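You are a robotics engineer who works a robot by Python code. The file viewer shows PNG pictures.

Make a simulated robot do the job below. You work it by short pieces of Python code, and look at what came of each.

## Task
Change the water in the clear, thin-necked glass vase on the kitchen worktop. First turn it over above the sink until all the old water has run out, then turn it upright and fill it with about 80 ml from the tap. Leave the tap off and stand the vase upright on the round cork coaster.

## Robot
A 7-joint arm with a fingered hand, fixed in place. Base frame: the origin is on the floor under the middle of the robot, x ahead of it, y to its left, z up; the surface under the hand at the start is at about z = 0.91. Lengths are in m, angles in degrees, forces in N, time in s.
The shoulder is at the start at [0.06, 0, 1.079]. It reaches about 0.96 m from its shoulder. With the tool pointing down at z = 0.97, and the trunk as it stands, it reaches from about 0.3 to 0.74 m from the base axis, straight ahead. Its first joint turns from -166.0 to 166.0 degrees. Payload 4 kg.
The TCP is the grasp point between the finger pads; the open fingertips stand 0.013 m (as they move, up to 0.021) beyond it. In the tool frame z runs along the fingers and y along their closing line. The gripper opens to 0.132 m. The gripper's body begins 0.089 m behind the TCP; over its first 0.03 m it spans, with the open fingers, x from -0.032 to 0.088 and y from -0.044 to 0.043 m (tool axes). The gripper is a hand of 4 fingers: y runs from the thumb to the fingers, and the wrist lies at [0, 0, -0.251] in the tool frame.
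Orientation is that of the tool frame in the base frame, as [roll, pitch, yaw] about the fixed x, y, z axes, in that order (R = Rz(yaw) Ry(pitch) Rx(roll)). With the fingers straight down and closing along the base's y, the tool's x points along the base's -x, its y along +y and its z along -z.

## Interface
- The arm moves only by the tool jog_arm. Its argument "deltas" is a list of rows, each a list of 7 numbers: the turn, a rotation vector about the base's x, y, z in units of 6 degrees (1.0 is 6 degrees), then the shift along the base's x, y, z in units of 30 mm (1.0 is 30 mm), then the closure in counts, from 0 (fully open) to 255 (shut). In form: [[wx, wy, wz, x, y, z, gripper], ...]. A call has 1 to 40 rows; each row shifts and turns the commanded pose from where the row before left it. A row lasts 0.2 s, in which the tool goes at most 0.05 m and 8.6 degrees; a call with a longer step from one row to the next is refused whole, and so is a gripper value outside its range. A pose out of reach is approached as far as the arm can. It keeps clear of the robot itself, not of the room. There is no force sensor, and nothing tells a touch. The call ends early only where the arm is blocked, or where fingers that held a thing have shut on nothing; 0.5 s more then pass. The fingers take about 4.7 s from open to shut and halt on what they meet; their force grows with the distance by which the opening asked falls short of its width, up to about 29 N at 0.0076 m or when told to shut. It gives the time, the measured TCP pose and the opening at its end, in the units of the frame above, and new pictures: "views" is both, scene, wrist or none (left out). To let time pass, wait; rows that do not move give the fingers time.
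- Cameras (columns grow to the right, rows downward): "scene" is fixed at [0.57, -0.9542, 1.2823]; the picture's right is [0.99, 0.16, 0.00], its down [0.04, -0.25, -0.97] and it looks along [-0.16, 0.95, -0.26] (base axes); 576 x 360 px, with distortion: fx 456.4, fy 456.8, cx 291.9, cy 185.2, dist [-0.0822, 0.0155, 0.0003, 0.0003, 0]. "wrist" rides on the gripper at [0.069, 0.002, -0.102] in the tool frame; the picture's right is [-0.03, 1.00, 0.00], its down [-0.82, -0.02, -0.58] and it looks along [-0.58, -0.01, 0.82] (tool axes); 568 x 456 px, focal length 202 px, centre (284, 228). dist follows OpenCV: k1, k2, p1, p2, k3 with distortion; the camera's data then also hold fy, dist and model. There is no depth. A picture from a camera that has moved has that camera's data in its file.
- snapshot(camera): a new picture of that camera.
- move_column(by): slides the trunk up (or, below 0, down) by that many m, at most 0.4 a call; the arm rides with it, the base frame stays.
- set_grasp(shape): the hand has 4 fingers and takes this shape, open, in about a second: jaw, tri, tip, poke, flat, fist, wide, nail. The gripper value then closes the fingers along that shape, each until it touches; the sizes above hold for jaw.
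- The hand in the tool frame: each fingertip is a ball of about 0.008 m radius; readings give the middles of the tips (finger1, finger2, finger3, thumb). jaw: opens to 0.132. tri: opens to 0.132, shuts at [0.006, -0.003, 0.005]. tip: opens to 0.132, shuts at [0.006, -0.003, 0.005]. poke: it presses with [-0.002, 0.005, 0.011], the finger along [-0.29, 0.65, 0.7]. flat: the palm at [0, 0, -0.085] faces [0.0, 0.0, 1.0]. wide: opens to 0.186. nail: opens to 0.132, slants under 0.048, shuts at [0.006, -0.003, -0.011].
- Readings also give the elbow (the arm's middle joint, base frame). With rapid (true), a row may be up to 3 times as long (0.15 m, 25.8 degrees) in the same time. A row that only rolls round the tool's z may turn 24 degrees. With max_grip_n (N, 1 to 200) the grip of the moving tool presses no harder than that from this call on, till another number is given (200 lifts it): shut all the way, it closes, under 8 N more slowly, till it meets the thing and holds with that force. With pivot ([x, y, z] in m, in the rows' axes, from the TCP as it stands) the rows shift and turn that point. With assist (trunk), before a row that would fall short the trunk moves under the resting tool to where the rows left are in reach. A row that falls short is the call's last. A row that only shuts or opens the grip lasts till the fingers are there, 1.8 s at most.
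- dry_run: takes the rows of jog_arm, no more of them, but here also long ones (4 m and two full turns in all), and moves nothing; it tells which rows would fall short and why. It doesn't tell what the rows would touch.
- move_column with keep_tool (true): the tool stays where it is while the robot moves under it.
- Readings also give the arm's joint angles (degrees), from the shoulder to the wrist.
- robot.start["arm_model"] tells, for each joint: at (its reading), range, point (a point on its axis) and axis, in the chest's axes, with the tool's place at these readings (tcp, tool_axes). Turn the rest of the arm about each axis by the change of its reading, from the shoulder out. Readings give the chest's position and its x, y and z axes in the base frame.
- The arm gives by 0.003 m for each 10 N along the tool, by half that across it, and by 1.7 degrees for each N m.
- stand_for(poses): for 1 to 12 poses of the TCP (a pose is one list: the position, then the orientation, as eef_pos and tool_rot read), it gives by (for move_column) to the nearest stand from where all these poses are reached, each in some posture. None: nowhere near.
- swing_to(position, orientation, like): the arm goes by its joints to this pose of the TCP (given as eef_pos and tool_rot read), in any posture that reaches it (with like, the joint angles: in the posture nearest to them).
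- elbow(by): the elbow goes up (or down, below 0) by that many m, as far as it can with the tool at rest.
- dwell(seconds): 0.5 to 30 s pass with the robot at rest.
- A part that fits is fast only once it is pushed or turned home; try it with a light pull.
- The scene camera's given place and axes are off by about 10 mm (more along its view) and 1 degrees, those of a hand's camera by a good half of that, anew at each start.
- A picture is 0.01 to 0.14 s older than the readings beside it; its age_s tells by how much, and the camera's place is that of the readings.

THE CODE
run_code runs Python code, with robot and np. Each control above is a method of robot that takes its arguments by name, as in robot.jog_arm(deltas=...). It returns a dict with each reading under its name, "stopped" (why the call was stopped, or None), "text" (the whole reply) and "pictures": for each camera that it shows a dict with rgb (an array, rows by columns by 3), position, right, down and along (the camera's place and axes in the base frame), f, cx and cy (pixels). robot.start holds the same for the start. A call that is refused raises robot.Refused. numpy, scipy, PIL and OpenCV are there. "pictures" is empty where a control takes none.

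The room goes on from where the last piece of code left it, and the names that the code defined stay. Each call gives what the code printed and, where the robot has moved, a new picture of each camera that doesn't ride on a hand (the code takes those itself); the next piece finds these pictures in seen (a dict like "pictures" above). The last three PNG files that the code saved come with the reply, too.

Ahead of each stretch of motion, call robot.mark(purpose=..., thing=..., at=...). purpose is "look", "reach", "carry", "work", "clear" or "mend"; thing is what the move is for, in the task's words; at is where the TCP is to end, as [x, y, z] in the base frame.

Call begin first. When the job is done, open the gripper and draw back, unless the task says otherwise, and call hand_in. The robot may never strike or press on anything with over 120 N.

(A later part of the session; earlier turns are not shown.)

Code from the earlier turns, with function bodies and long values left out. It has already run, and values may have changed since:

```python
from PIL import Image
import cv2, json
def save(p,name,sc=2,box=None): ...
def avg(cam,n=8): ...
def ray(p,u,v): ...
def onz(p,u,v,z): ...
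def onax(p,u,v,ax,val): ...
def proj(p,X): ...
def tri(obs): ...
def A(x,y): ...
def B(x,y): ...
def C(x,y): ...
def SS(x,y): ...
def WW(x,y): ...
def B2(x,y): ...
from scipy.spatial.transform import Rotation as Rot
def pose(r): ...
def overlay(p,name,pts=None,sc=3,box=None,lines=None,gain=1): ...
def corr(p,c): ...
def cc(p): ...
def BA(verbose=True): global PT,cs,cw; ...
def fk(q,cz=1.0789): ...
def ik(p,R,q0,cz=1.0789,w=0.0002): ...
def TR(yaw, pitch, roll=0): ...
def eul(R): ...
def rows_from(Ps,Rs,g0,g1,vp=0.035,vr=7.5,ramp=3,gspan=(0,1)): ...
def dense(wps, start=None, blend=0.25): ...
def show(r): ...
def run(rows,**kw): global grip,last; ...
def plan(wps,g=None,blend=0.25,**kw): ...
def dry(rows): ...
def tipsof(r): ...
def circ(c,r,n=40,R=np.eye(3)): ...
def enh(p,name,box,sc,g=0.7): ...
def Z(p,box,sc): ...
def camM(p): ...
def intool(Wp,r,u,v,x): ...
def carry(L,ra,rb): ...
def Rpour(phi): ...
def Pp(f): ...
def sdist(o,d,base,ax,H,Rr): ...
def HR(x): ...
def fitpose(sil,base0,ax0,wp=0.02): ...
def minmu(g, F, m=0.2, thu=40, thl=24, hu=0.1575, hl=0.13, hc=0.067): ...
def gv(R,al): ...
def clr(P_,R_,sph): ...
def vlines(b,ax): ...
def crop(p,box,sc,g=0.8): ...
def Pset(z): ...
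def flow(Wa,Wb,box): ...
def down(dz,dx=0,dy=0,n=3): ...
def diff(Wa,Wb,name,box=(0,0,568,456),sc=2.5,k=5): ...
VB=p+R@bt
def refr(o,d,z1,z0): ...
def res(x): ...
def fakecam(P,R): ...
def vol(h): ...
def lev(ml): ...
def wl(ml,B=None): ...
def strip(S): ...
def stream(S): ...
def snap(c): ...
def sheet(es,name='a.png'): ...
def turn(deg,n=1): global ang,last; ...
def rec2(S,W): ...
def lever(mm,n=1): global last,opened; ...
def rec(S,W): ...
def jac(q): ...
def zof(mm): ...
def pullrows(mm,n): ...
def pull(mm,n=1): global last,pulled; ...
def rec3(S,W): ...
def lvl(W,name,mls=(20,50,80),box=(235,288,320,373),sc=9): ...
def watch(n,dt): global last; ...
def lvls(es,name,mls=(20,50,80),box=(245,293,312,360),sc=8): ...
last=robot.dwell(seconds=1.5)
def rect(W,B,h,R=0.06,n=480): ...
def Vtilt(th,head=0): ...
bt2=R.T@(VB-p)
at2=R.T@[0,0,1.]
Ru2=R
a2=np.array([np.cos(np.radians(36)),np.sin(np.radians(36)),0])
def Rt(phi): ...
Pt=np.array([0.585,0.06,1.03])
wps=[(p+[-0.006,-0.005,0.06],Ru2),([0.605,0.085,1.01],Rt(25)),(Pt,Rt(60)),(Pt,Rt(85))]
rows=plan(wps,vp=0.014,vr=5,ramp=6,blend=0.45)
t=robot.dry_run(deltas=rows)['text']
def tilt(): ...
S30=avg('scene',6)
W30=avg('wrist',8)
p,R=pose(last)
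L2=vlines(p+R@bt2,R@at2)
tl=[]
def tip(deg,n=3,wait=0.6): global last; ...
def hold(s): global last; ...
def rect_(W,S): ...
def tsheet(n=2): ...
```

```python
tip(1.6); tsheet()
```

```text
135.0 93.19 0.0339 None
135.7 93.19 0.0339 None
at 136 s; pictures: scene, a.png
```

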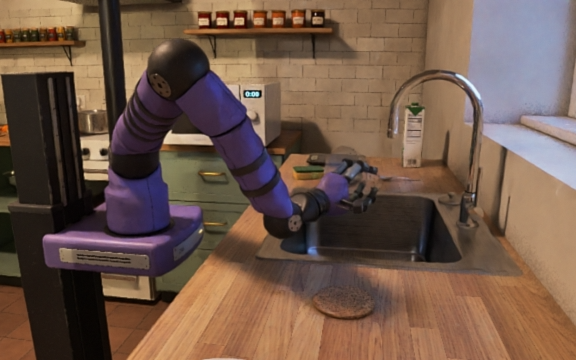

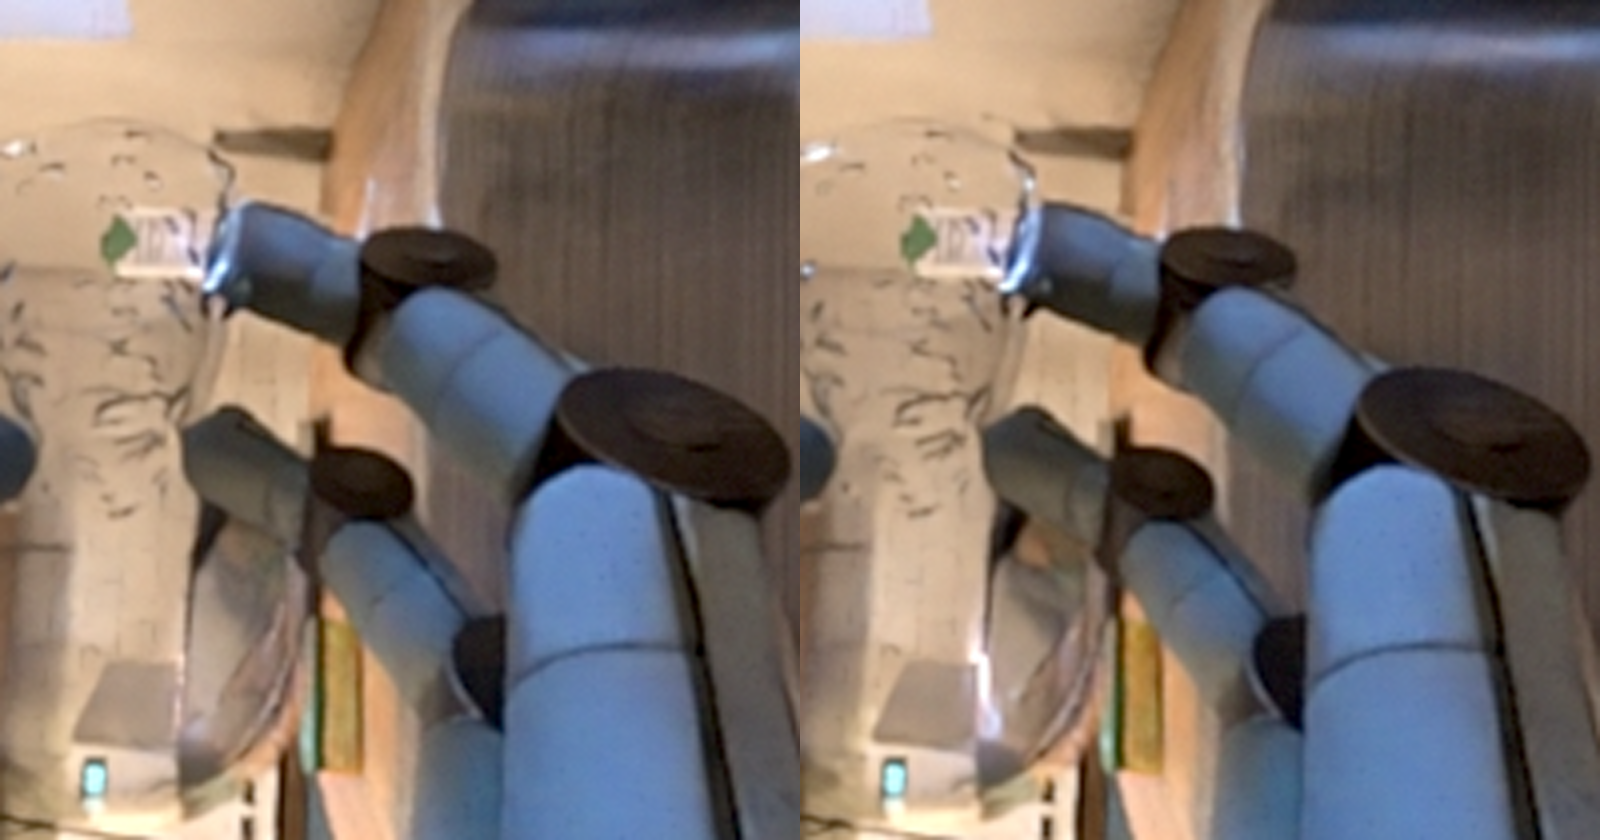

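```python
tip(1.3); tsheet()
def zsheet(idx): Image.fromarray(np.hstack([crop(tl[i]['W'],(285,165,345,300),7,.8) for i in idx])).save('b.png')
zsheet([-7,-5,-3,-1])
```

```text
136.8 94.54 0.0339 None
137.5 94.54 0.0339 None
at 138 s; pictures: scene, a.png, b.png
```

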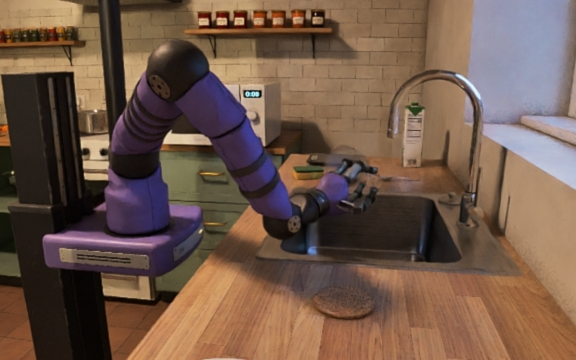

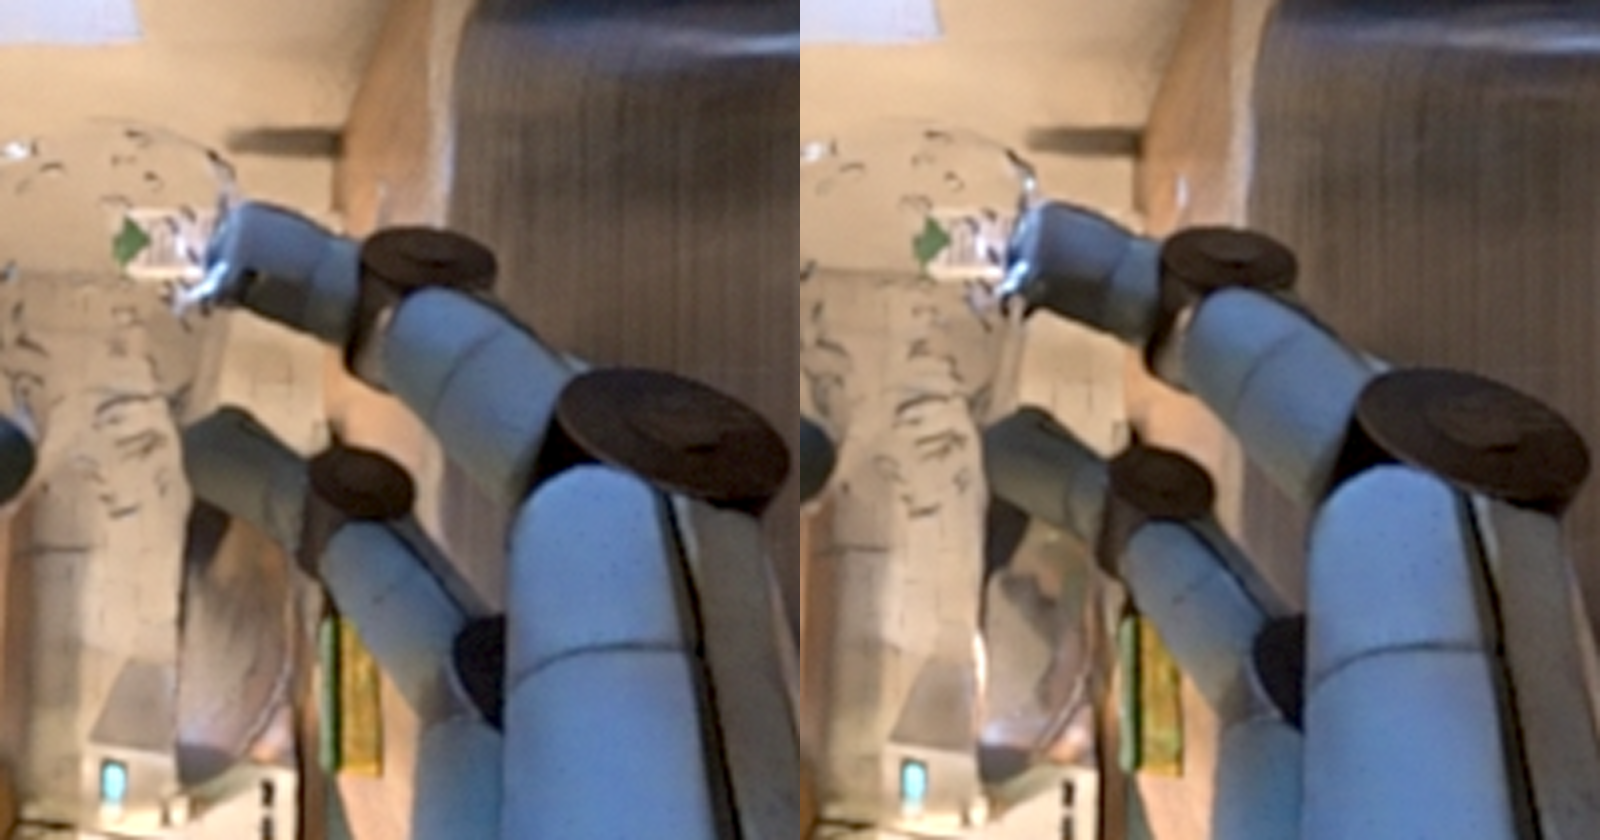

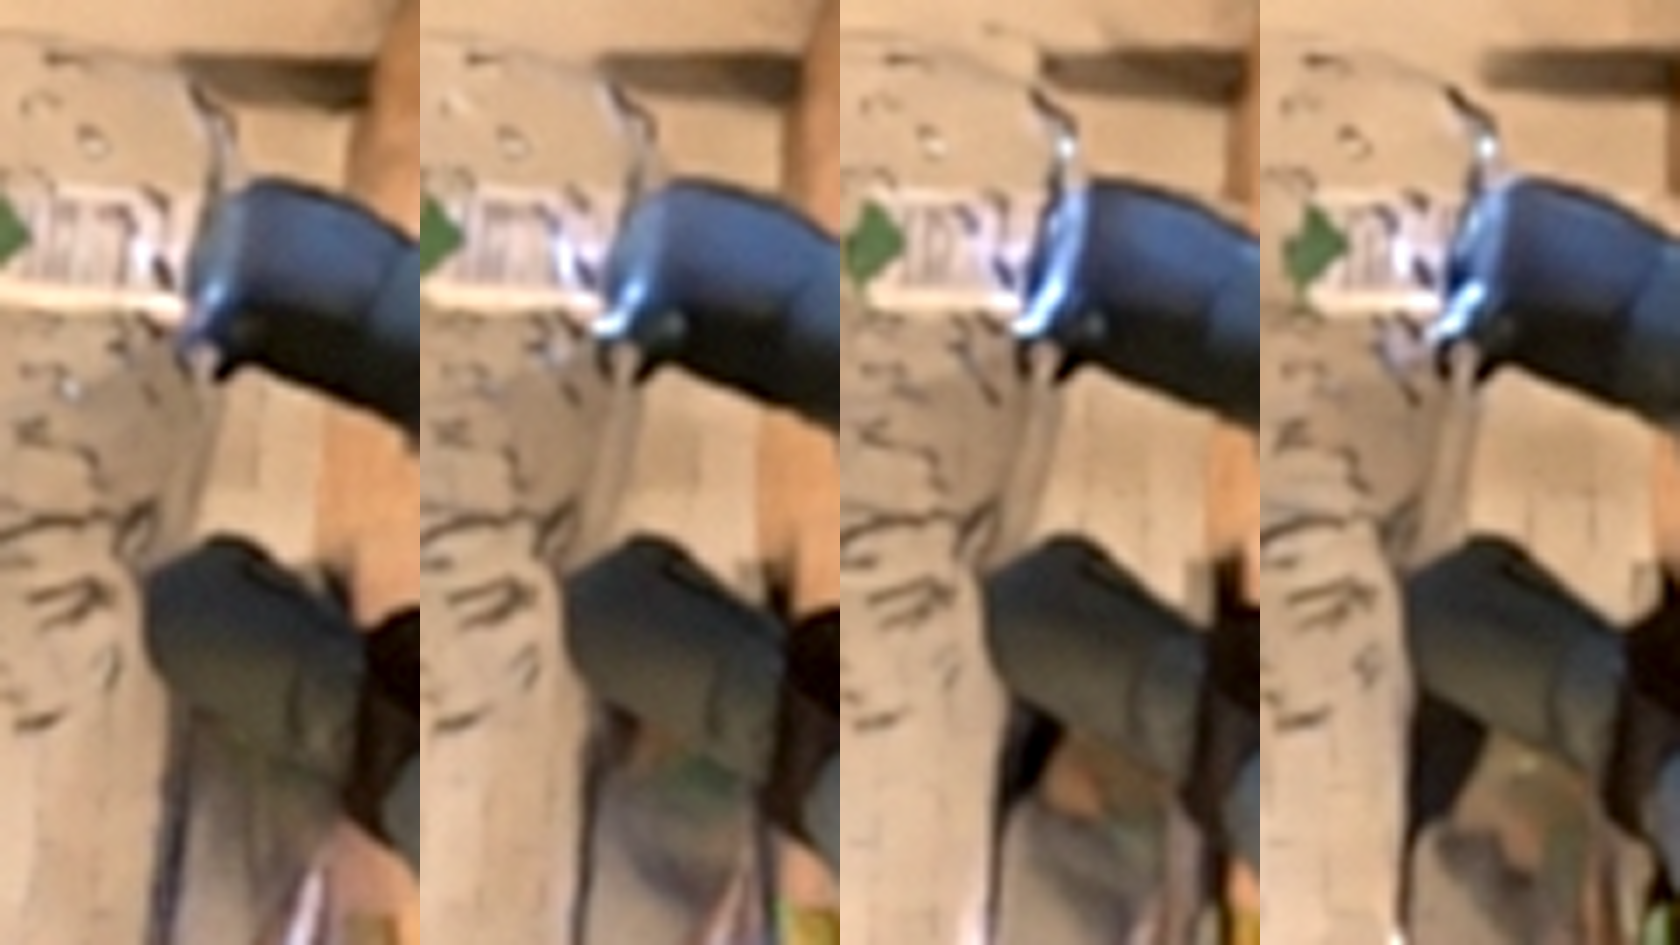

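```python
tip(2.2,4); tsheet(); zsheet([-5,-3,-2,-1])
```

```text
138.4 96.39 0.0339 None
139.1 96.36 0.0339 None
at 139 s; pictures: scene, a.png, b.png
```

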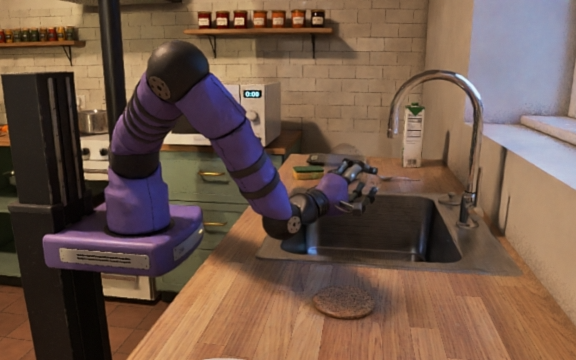

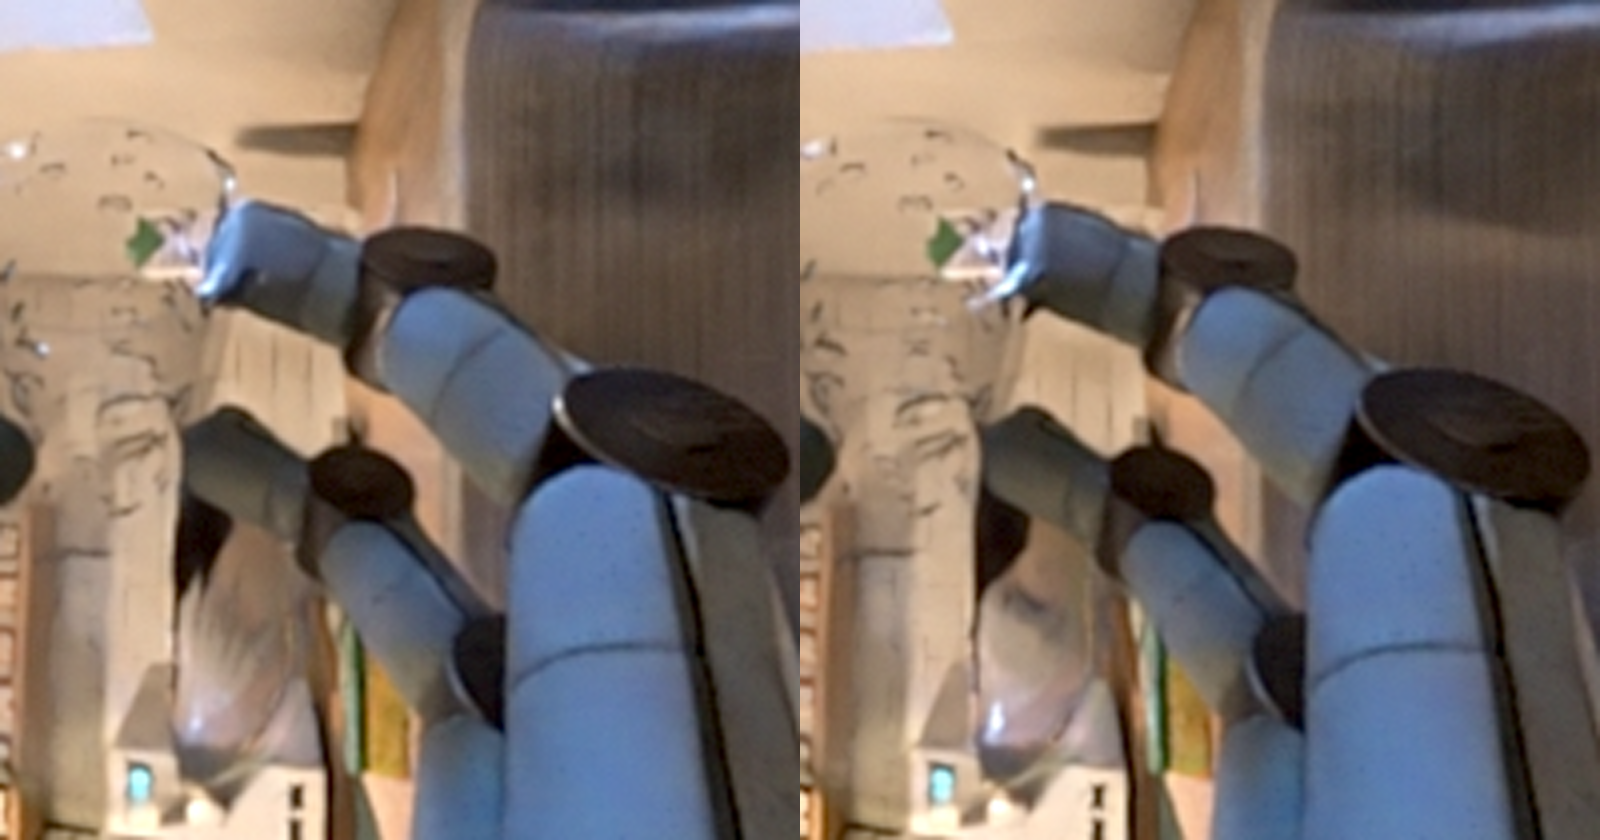

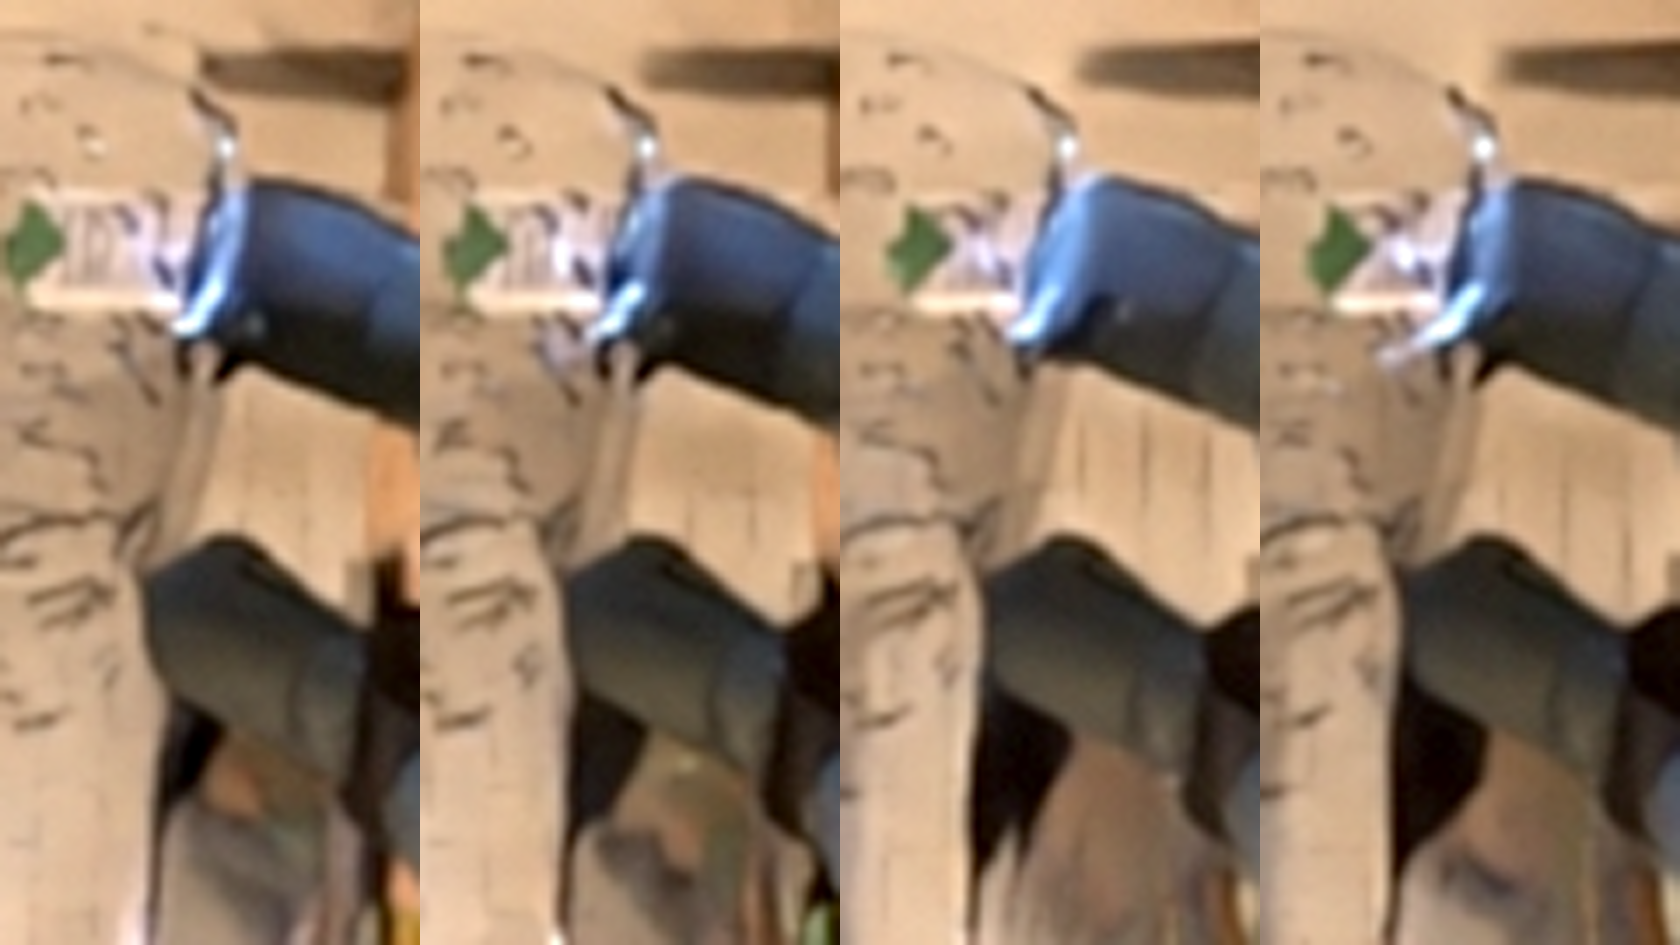

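```python
tip(1.4,3); tsheet(); zsheet([-5,-3,-2,-1])
```

```text
140.2 98.16 0.0338 None
140.9 98.16 0.0338 None
at 141 s; pictures: scene, a.png, b.png
```

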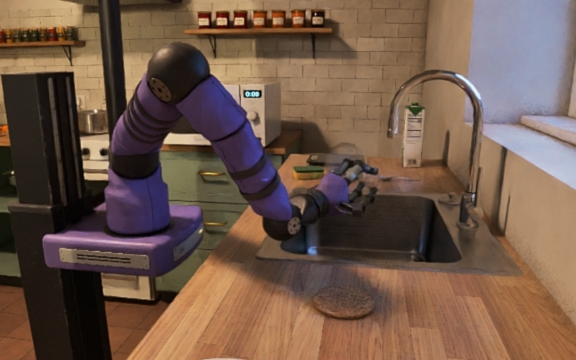

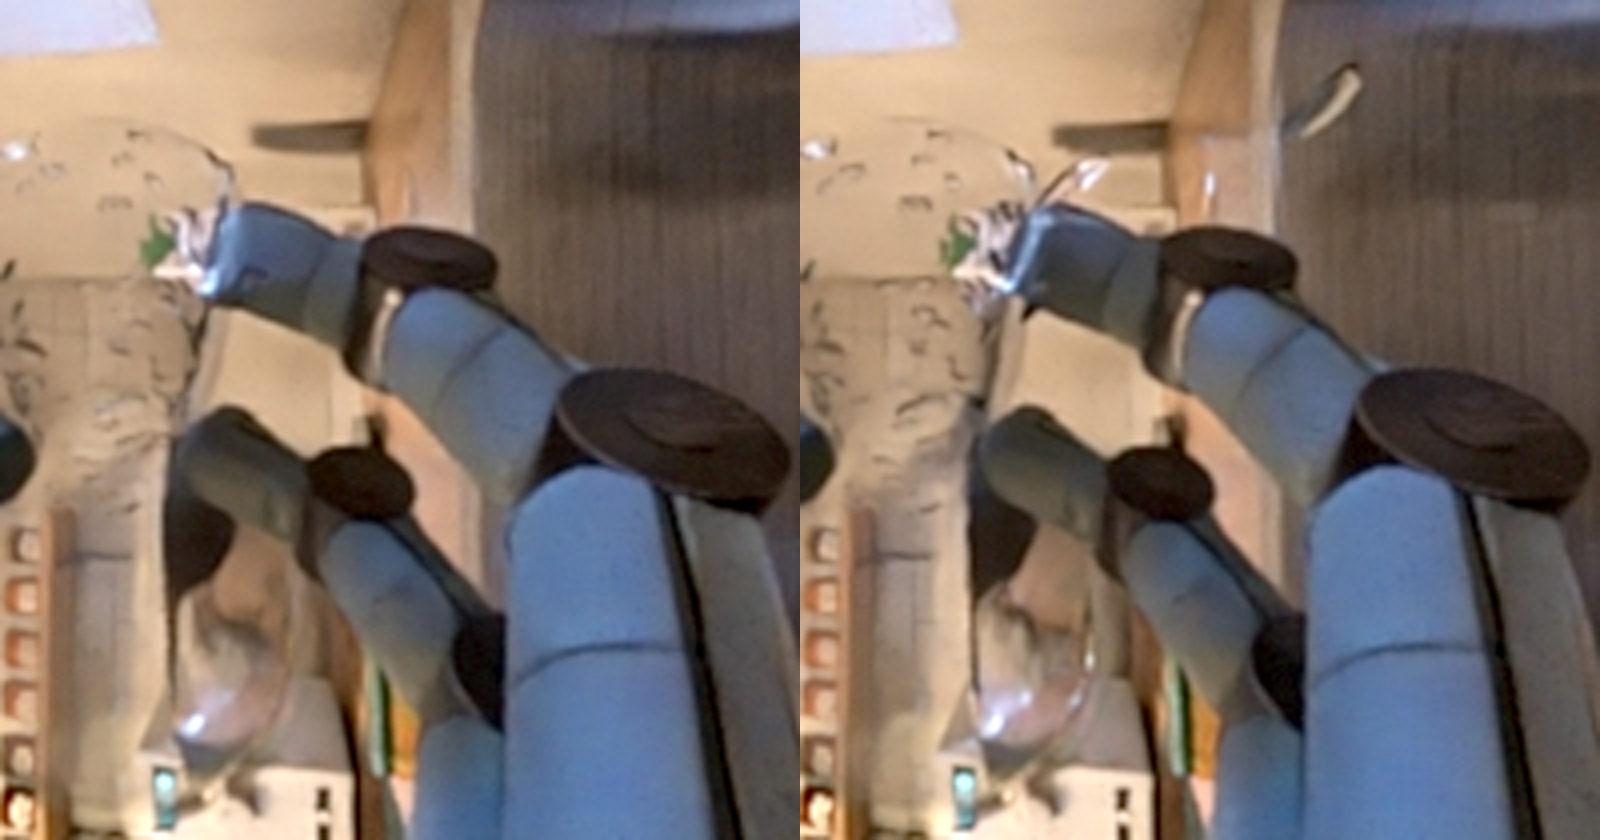

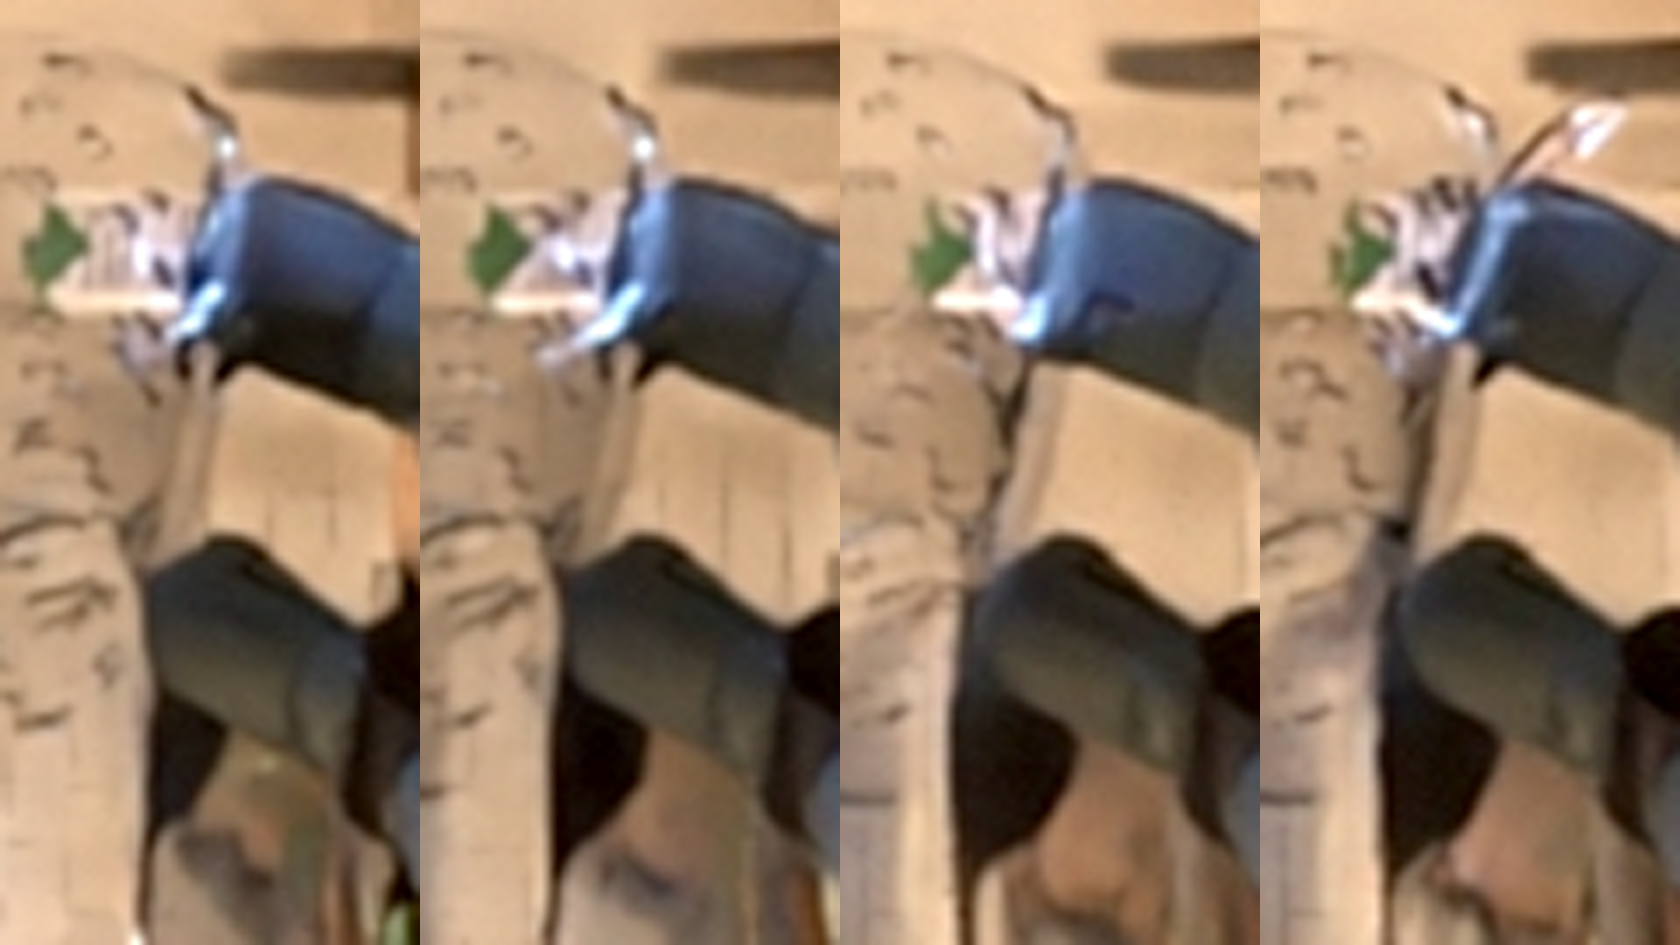

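```python
hold(0.5); hold(1.0); hold(1.0)
def edge(W,rows=(266,270,274,278,282)):
    g=cv2.GaussianBlur(np.asarray(W['rgb'],float).mean(2),(1,3),0); out=[]
    for v in rows:
        x=g[v,296:312]; mid=(x[:3].mean()+x.min())/2; k=np.argmax(x<mid); out.append(296+k-1+(x[k-1]-mid)/(x[k-1]-x[k]))
    return np.array(out)
for e in tl[4:]: print(e['t'],round(e['a'],2),edge(e['W']).round(2),edge(e['W']).mean().round(2))
tsheet(); zsheet([-4,-3,-2,-1])
```

```text
144.4 98.16 0.0338 None
145.8 98.16 0.0338 None
146.8 98.16 0.0338 None
135.0 93.19 [308.9  308.52 308.06 306.98 306.56] 307.8
135.7 93.19 [308.02 307.37 306.74 306.34 305.94] 306.88
136.8 94.54 [306.77 305.48 305.29 304.87 304.53] 305.39
137.5 94.54 [305.46 305.08 305.15 305.02 305.01] 305.15
138.4 96.39 [304.   303.54 303.1  302.77 302.58] 303.2
139.1 96.36 [302.97 302.77 302.74 302.78 302.86] 302.82
140.2 98.16 [300.06 299.96 299.99 300.14 300.33] 300.09
140.9 98.16 [301.28 301.34 301.1  301.46 301.45] 301.33
144.4 98.16 [301.19 301.33 301.52 301.76 301.71] 301.5
145.8 98.16 [301.4  301.56 301.7  301.86 301.87] 301.68
146.8 98.16 [301.58 301.59 301.73 301.87 301.71] 301.7
at 147 s; pictures: scene, a.png, b.png
```

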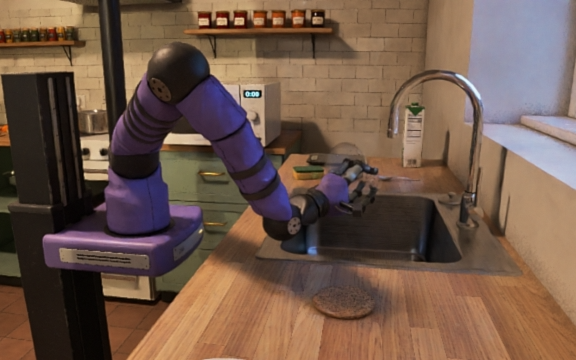

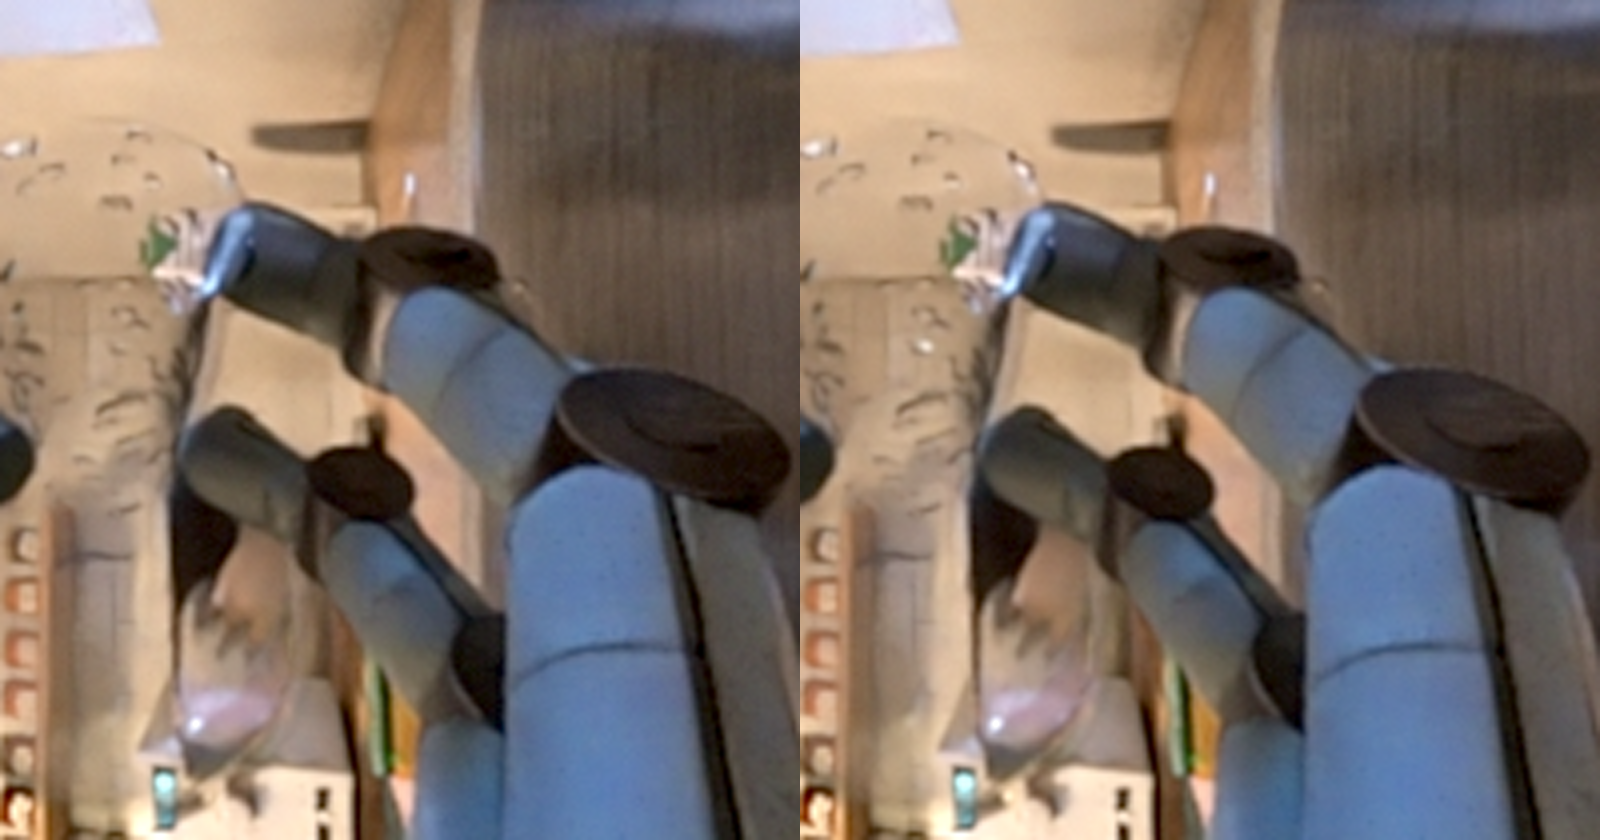

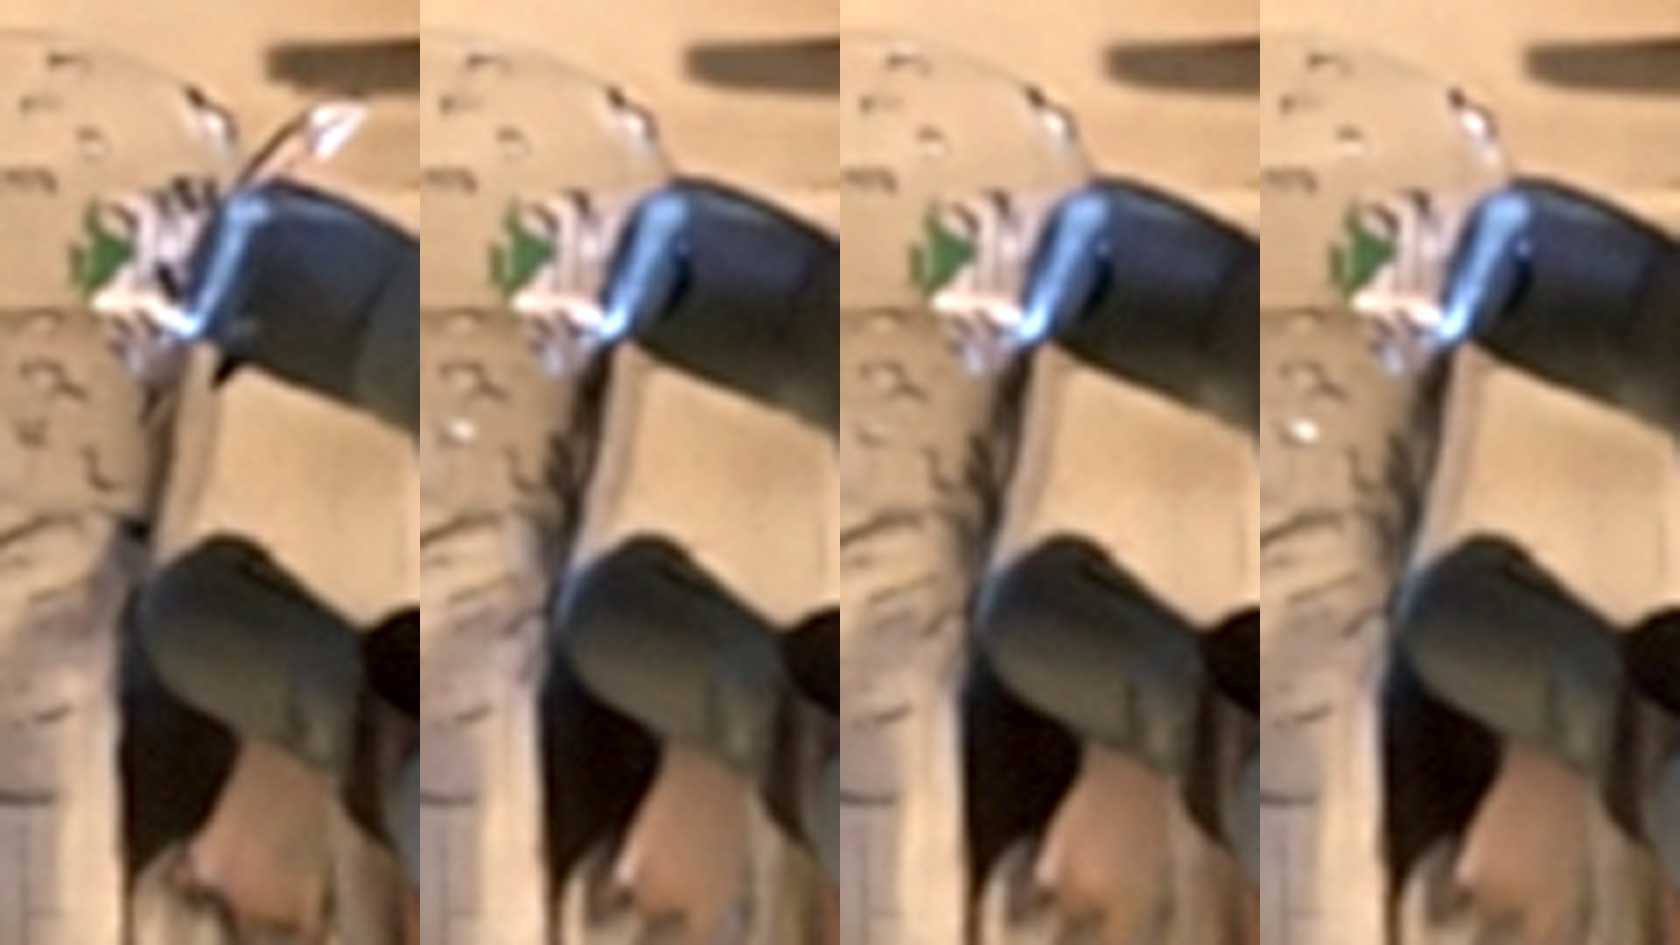

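```python
tip(1.8,8,1.0); hold(1.2); hold(1.2)
for e in tl[-5:]: print(e['t'],round(e['a'],2),edge(e['W']).round(2),edge(e['W']).mean().round(2))
tsheet(3); zsheet([-4,-3,-2,-1])
for e in tl[1:]: print(round(e['a'],2),flow(tl[-1]['W'],e['W'],(230,100,290,150)) if abs(e['a']-tl[-1]['a'])<4 else '')
```

```text
148.8 99.95 0.0342 None
149.9 99.95 0.0342 None
151.4 99.95 0.0344 None
153.1 99.95 0.0344 None
146.8 98.16 [301.58 301.59 301.73 301.87 301.71] 301.7
148.8 99.95 [300.68 300.91 300.89 301.27 301.31] 301.01
149.9 99.95 [300.63 300.82 301.11 301.5  301.7 ] 301.15
151.4 99.95 [301.86 301.85 301.99 302.34 302.59] 302.12
153.1 99.95 [301.95 302.12 302.35 302.76 303.17] 302.47
90.33 
91.72 
91.72 
93.19 
93.19 
94.54 
94.54 
96.39 [-2.35 -4.98]
96.36 [-2.63 -5.06]
98.16 [-1.87 -2.41]
98.16 [-1.75 -2.97]
98.16 [-1.12 -2.6 ]
98.16 [-1.42 -1.48]
98.16 [-1.34 -1.91]
99.95 [-0.08 -0.19]
99.95 [-0.35 -0.2 ]
99.95 [-0.21 -0.21]
99.95 [0. 0.]
at 153 s; pictures: scene, a.png, b.png
```

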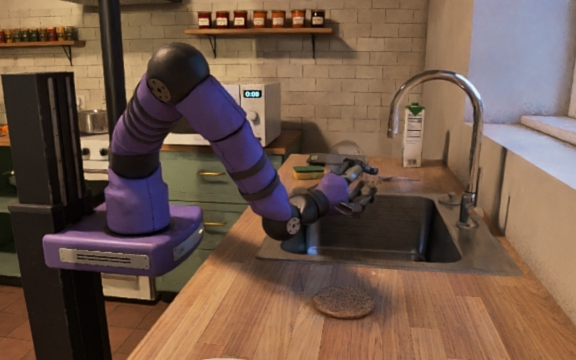

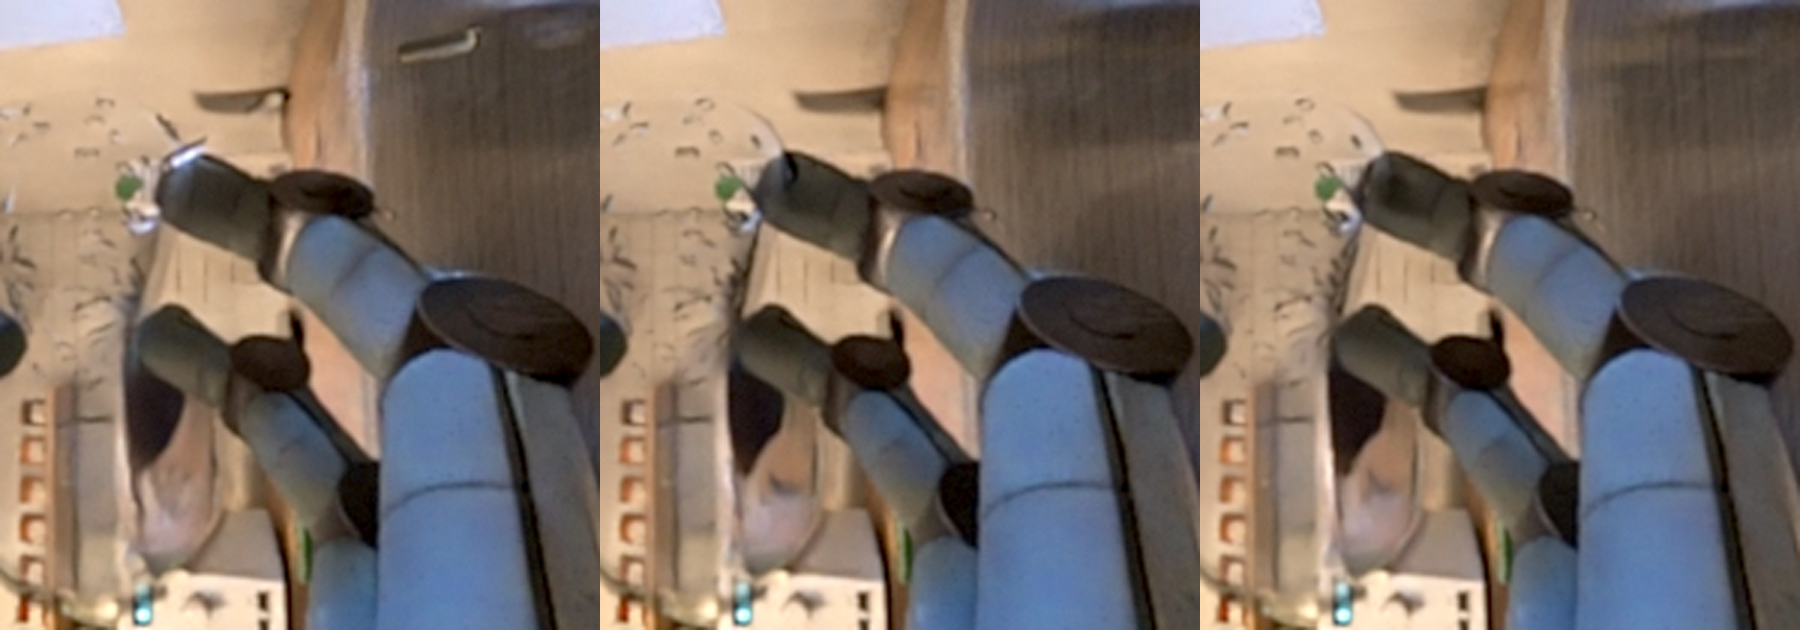

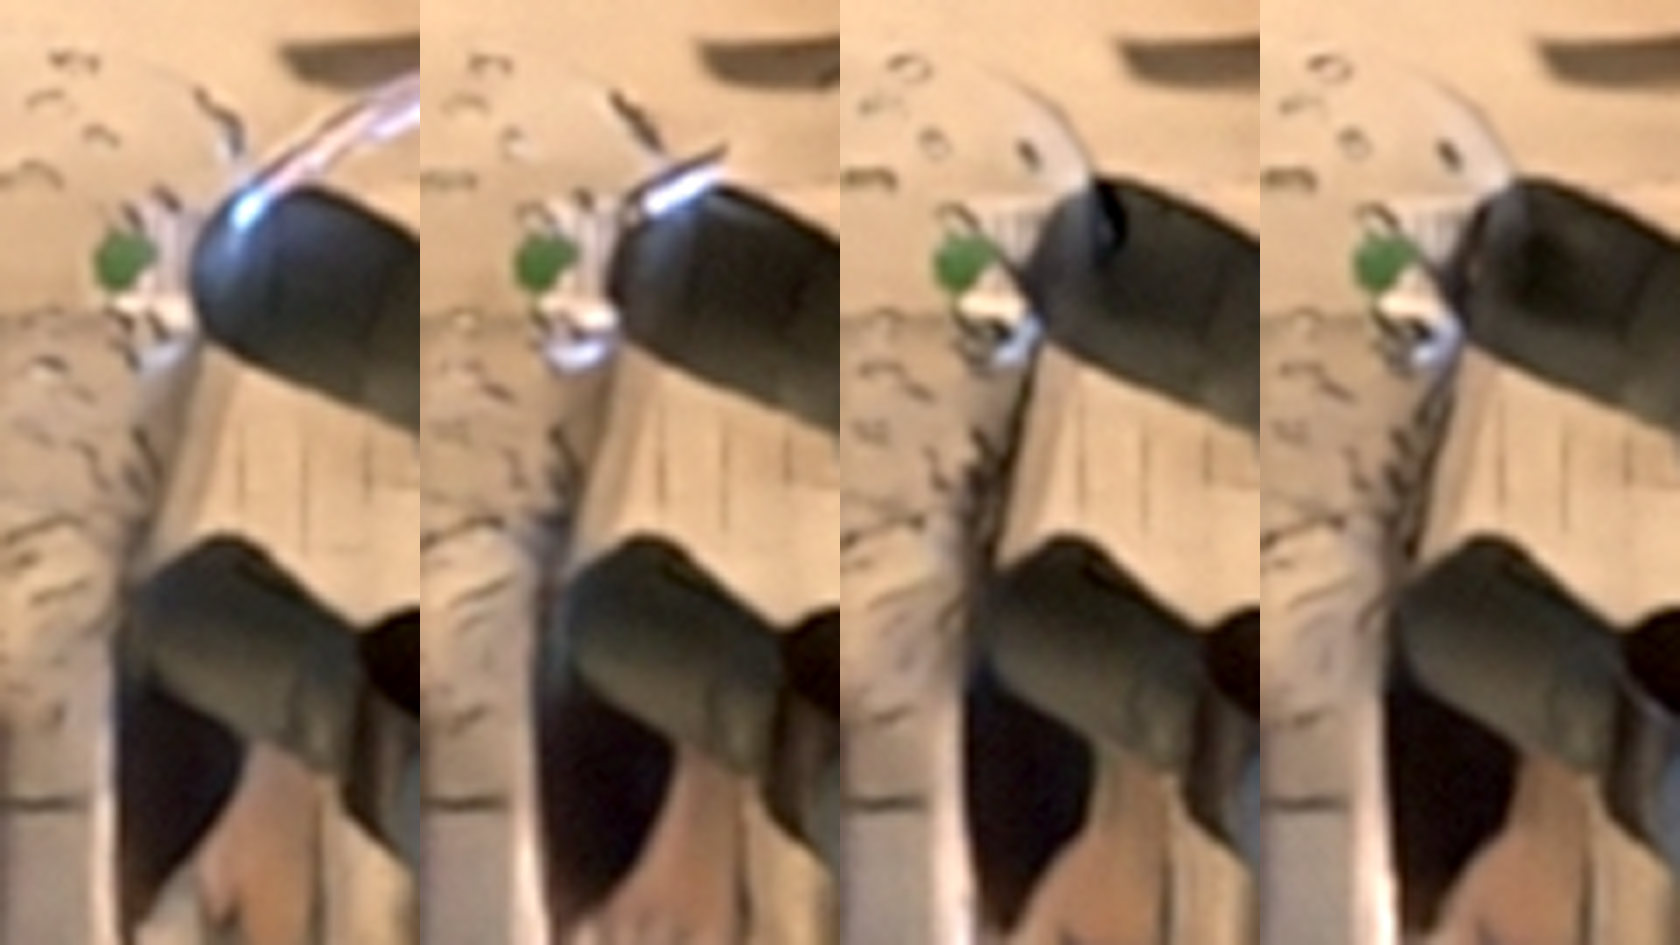

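```python
p,R=pose(last); Ru3=Rot.from_euler('z',-6,degrees=True).as_matrix()@Ru2; Pu=np.array([0.578,0.005,1.09])
robot.mark(purpose='carry',thing='glass vase upright',at=Pu.tolist())
rows=plan([([0.583,0.045,1.05],Rt(55)),(Pu,Ru3)],vr=5.5,ramp=6,blend=0.5); t=robot.dry_run(deltas=rows)['text']; assert 'every row' in t,t
run(rows); last=robot.dwell(seconds=1.0); print(last['fingertips'],tilt())
S31=avg('scene',10);W31=avg('wrist',12);r31=last
p,R=pose(last); B31=p+R@bt2
def lvlB(W,B,name,mls,half,sc):
    c=proj(cc(W),B+[0,0,.025])[0].astype(int); box=(c[0]-half,c[1]-half,c[0]+half,c[1]+half); a=crop(W,box,sc,.75); b_=a.copy()
    for ml,col in zip(mls,[(0,255,0),(255,255,0),(0,255,255)]):
        for q in (proj(cc(W),wl(ml,B))+.5-np.array(box[:2]))*sc: cv2.circle(b_,(int(q[0]),int(q[1])),1,col,-1)
    Image.fromarray(np.hstack([a,b_])).save(name); return box
print(lvlB(W31,B31,'a.png',(60,80,100),58,7),lvlB(S31,B31,'b.png',(60,80,100),32,12))
overlay(cc(W31),'c.png',None,2.5,gain=1.3,lines=[vlines(B31,R@at2)[-1]])
```

```text
{'stopped': None, 'time_s': 158.1, 'eef_pos': [0.5782, 0.0034, 1.0892], 'tool_rot': [-178.3, -75.0, 36.8], 'grip_width': 0.0339, 'joint angles': [52.6, 21.8, 32.9, 129.7, 103.6, 52.3, -61.6], 'elbow': [0.1768, -0.1202, 1.4092], 'chest position': [0.001, 0.0006, 1.0775]}
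[[0.0174, 0.024, 0.0041], [-0.0178, 0.0199, 0.0028], [-0.0183, -0.0186, 0.0045], [0.019, -0.0218, 0.0029]] 0.2074540005565139
(np.int64(229), np.int64(244), np.int64(345), np.int64(360)) (np.int64(332), np.int64(182), np.int64(396), np.int64(246))
at 159 s; pictures: scene, a.png, b.png, c.png
```

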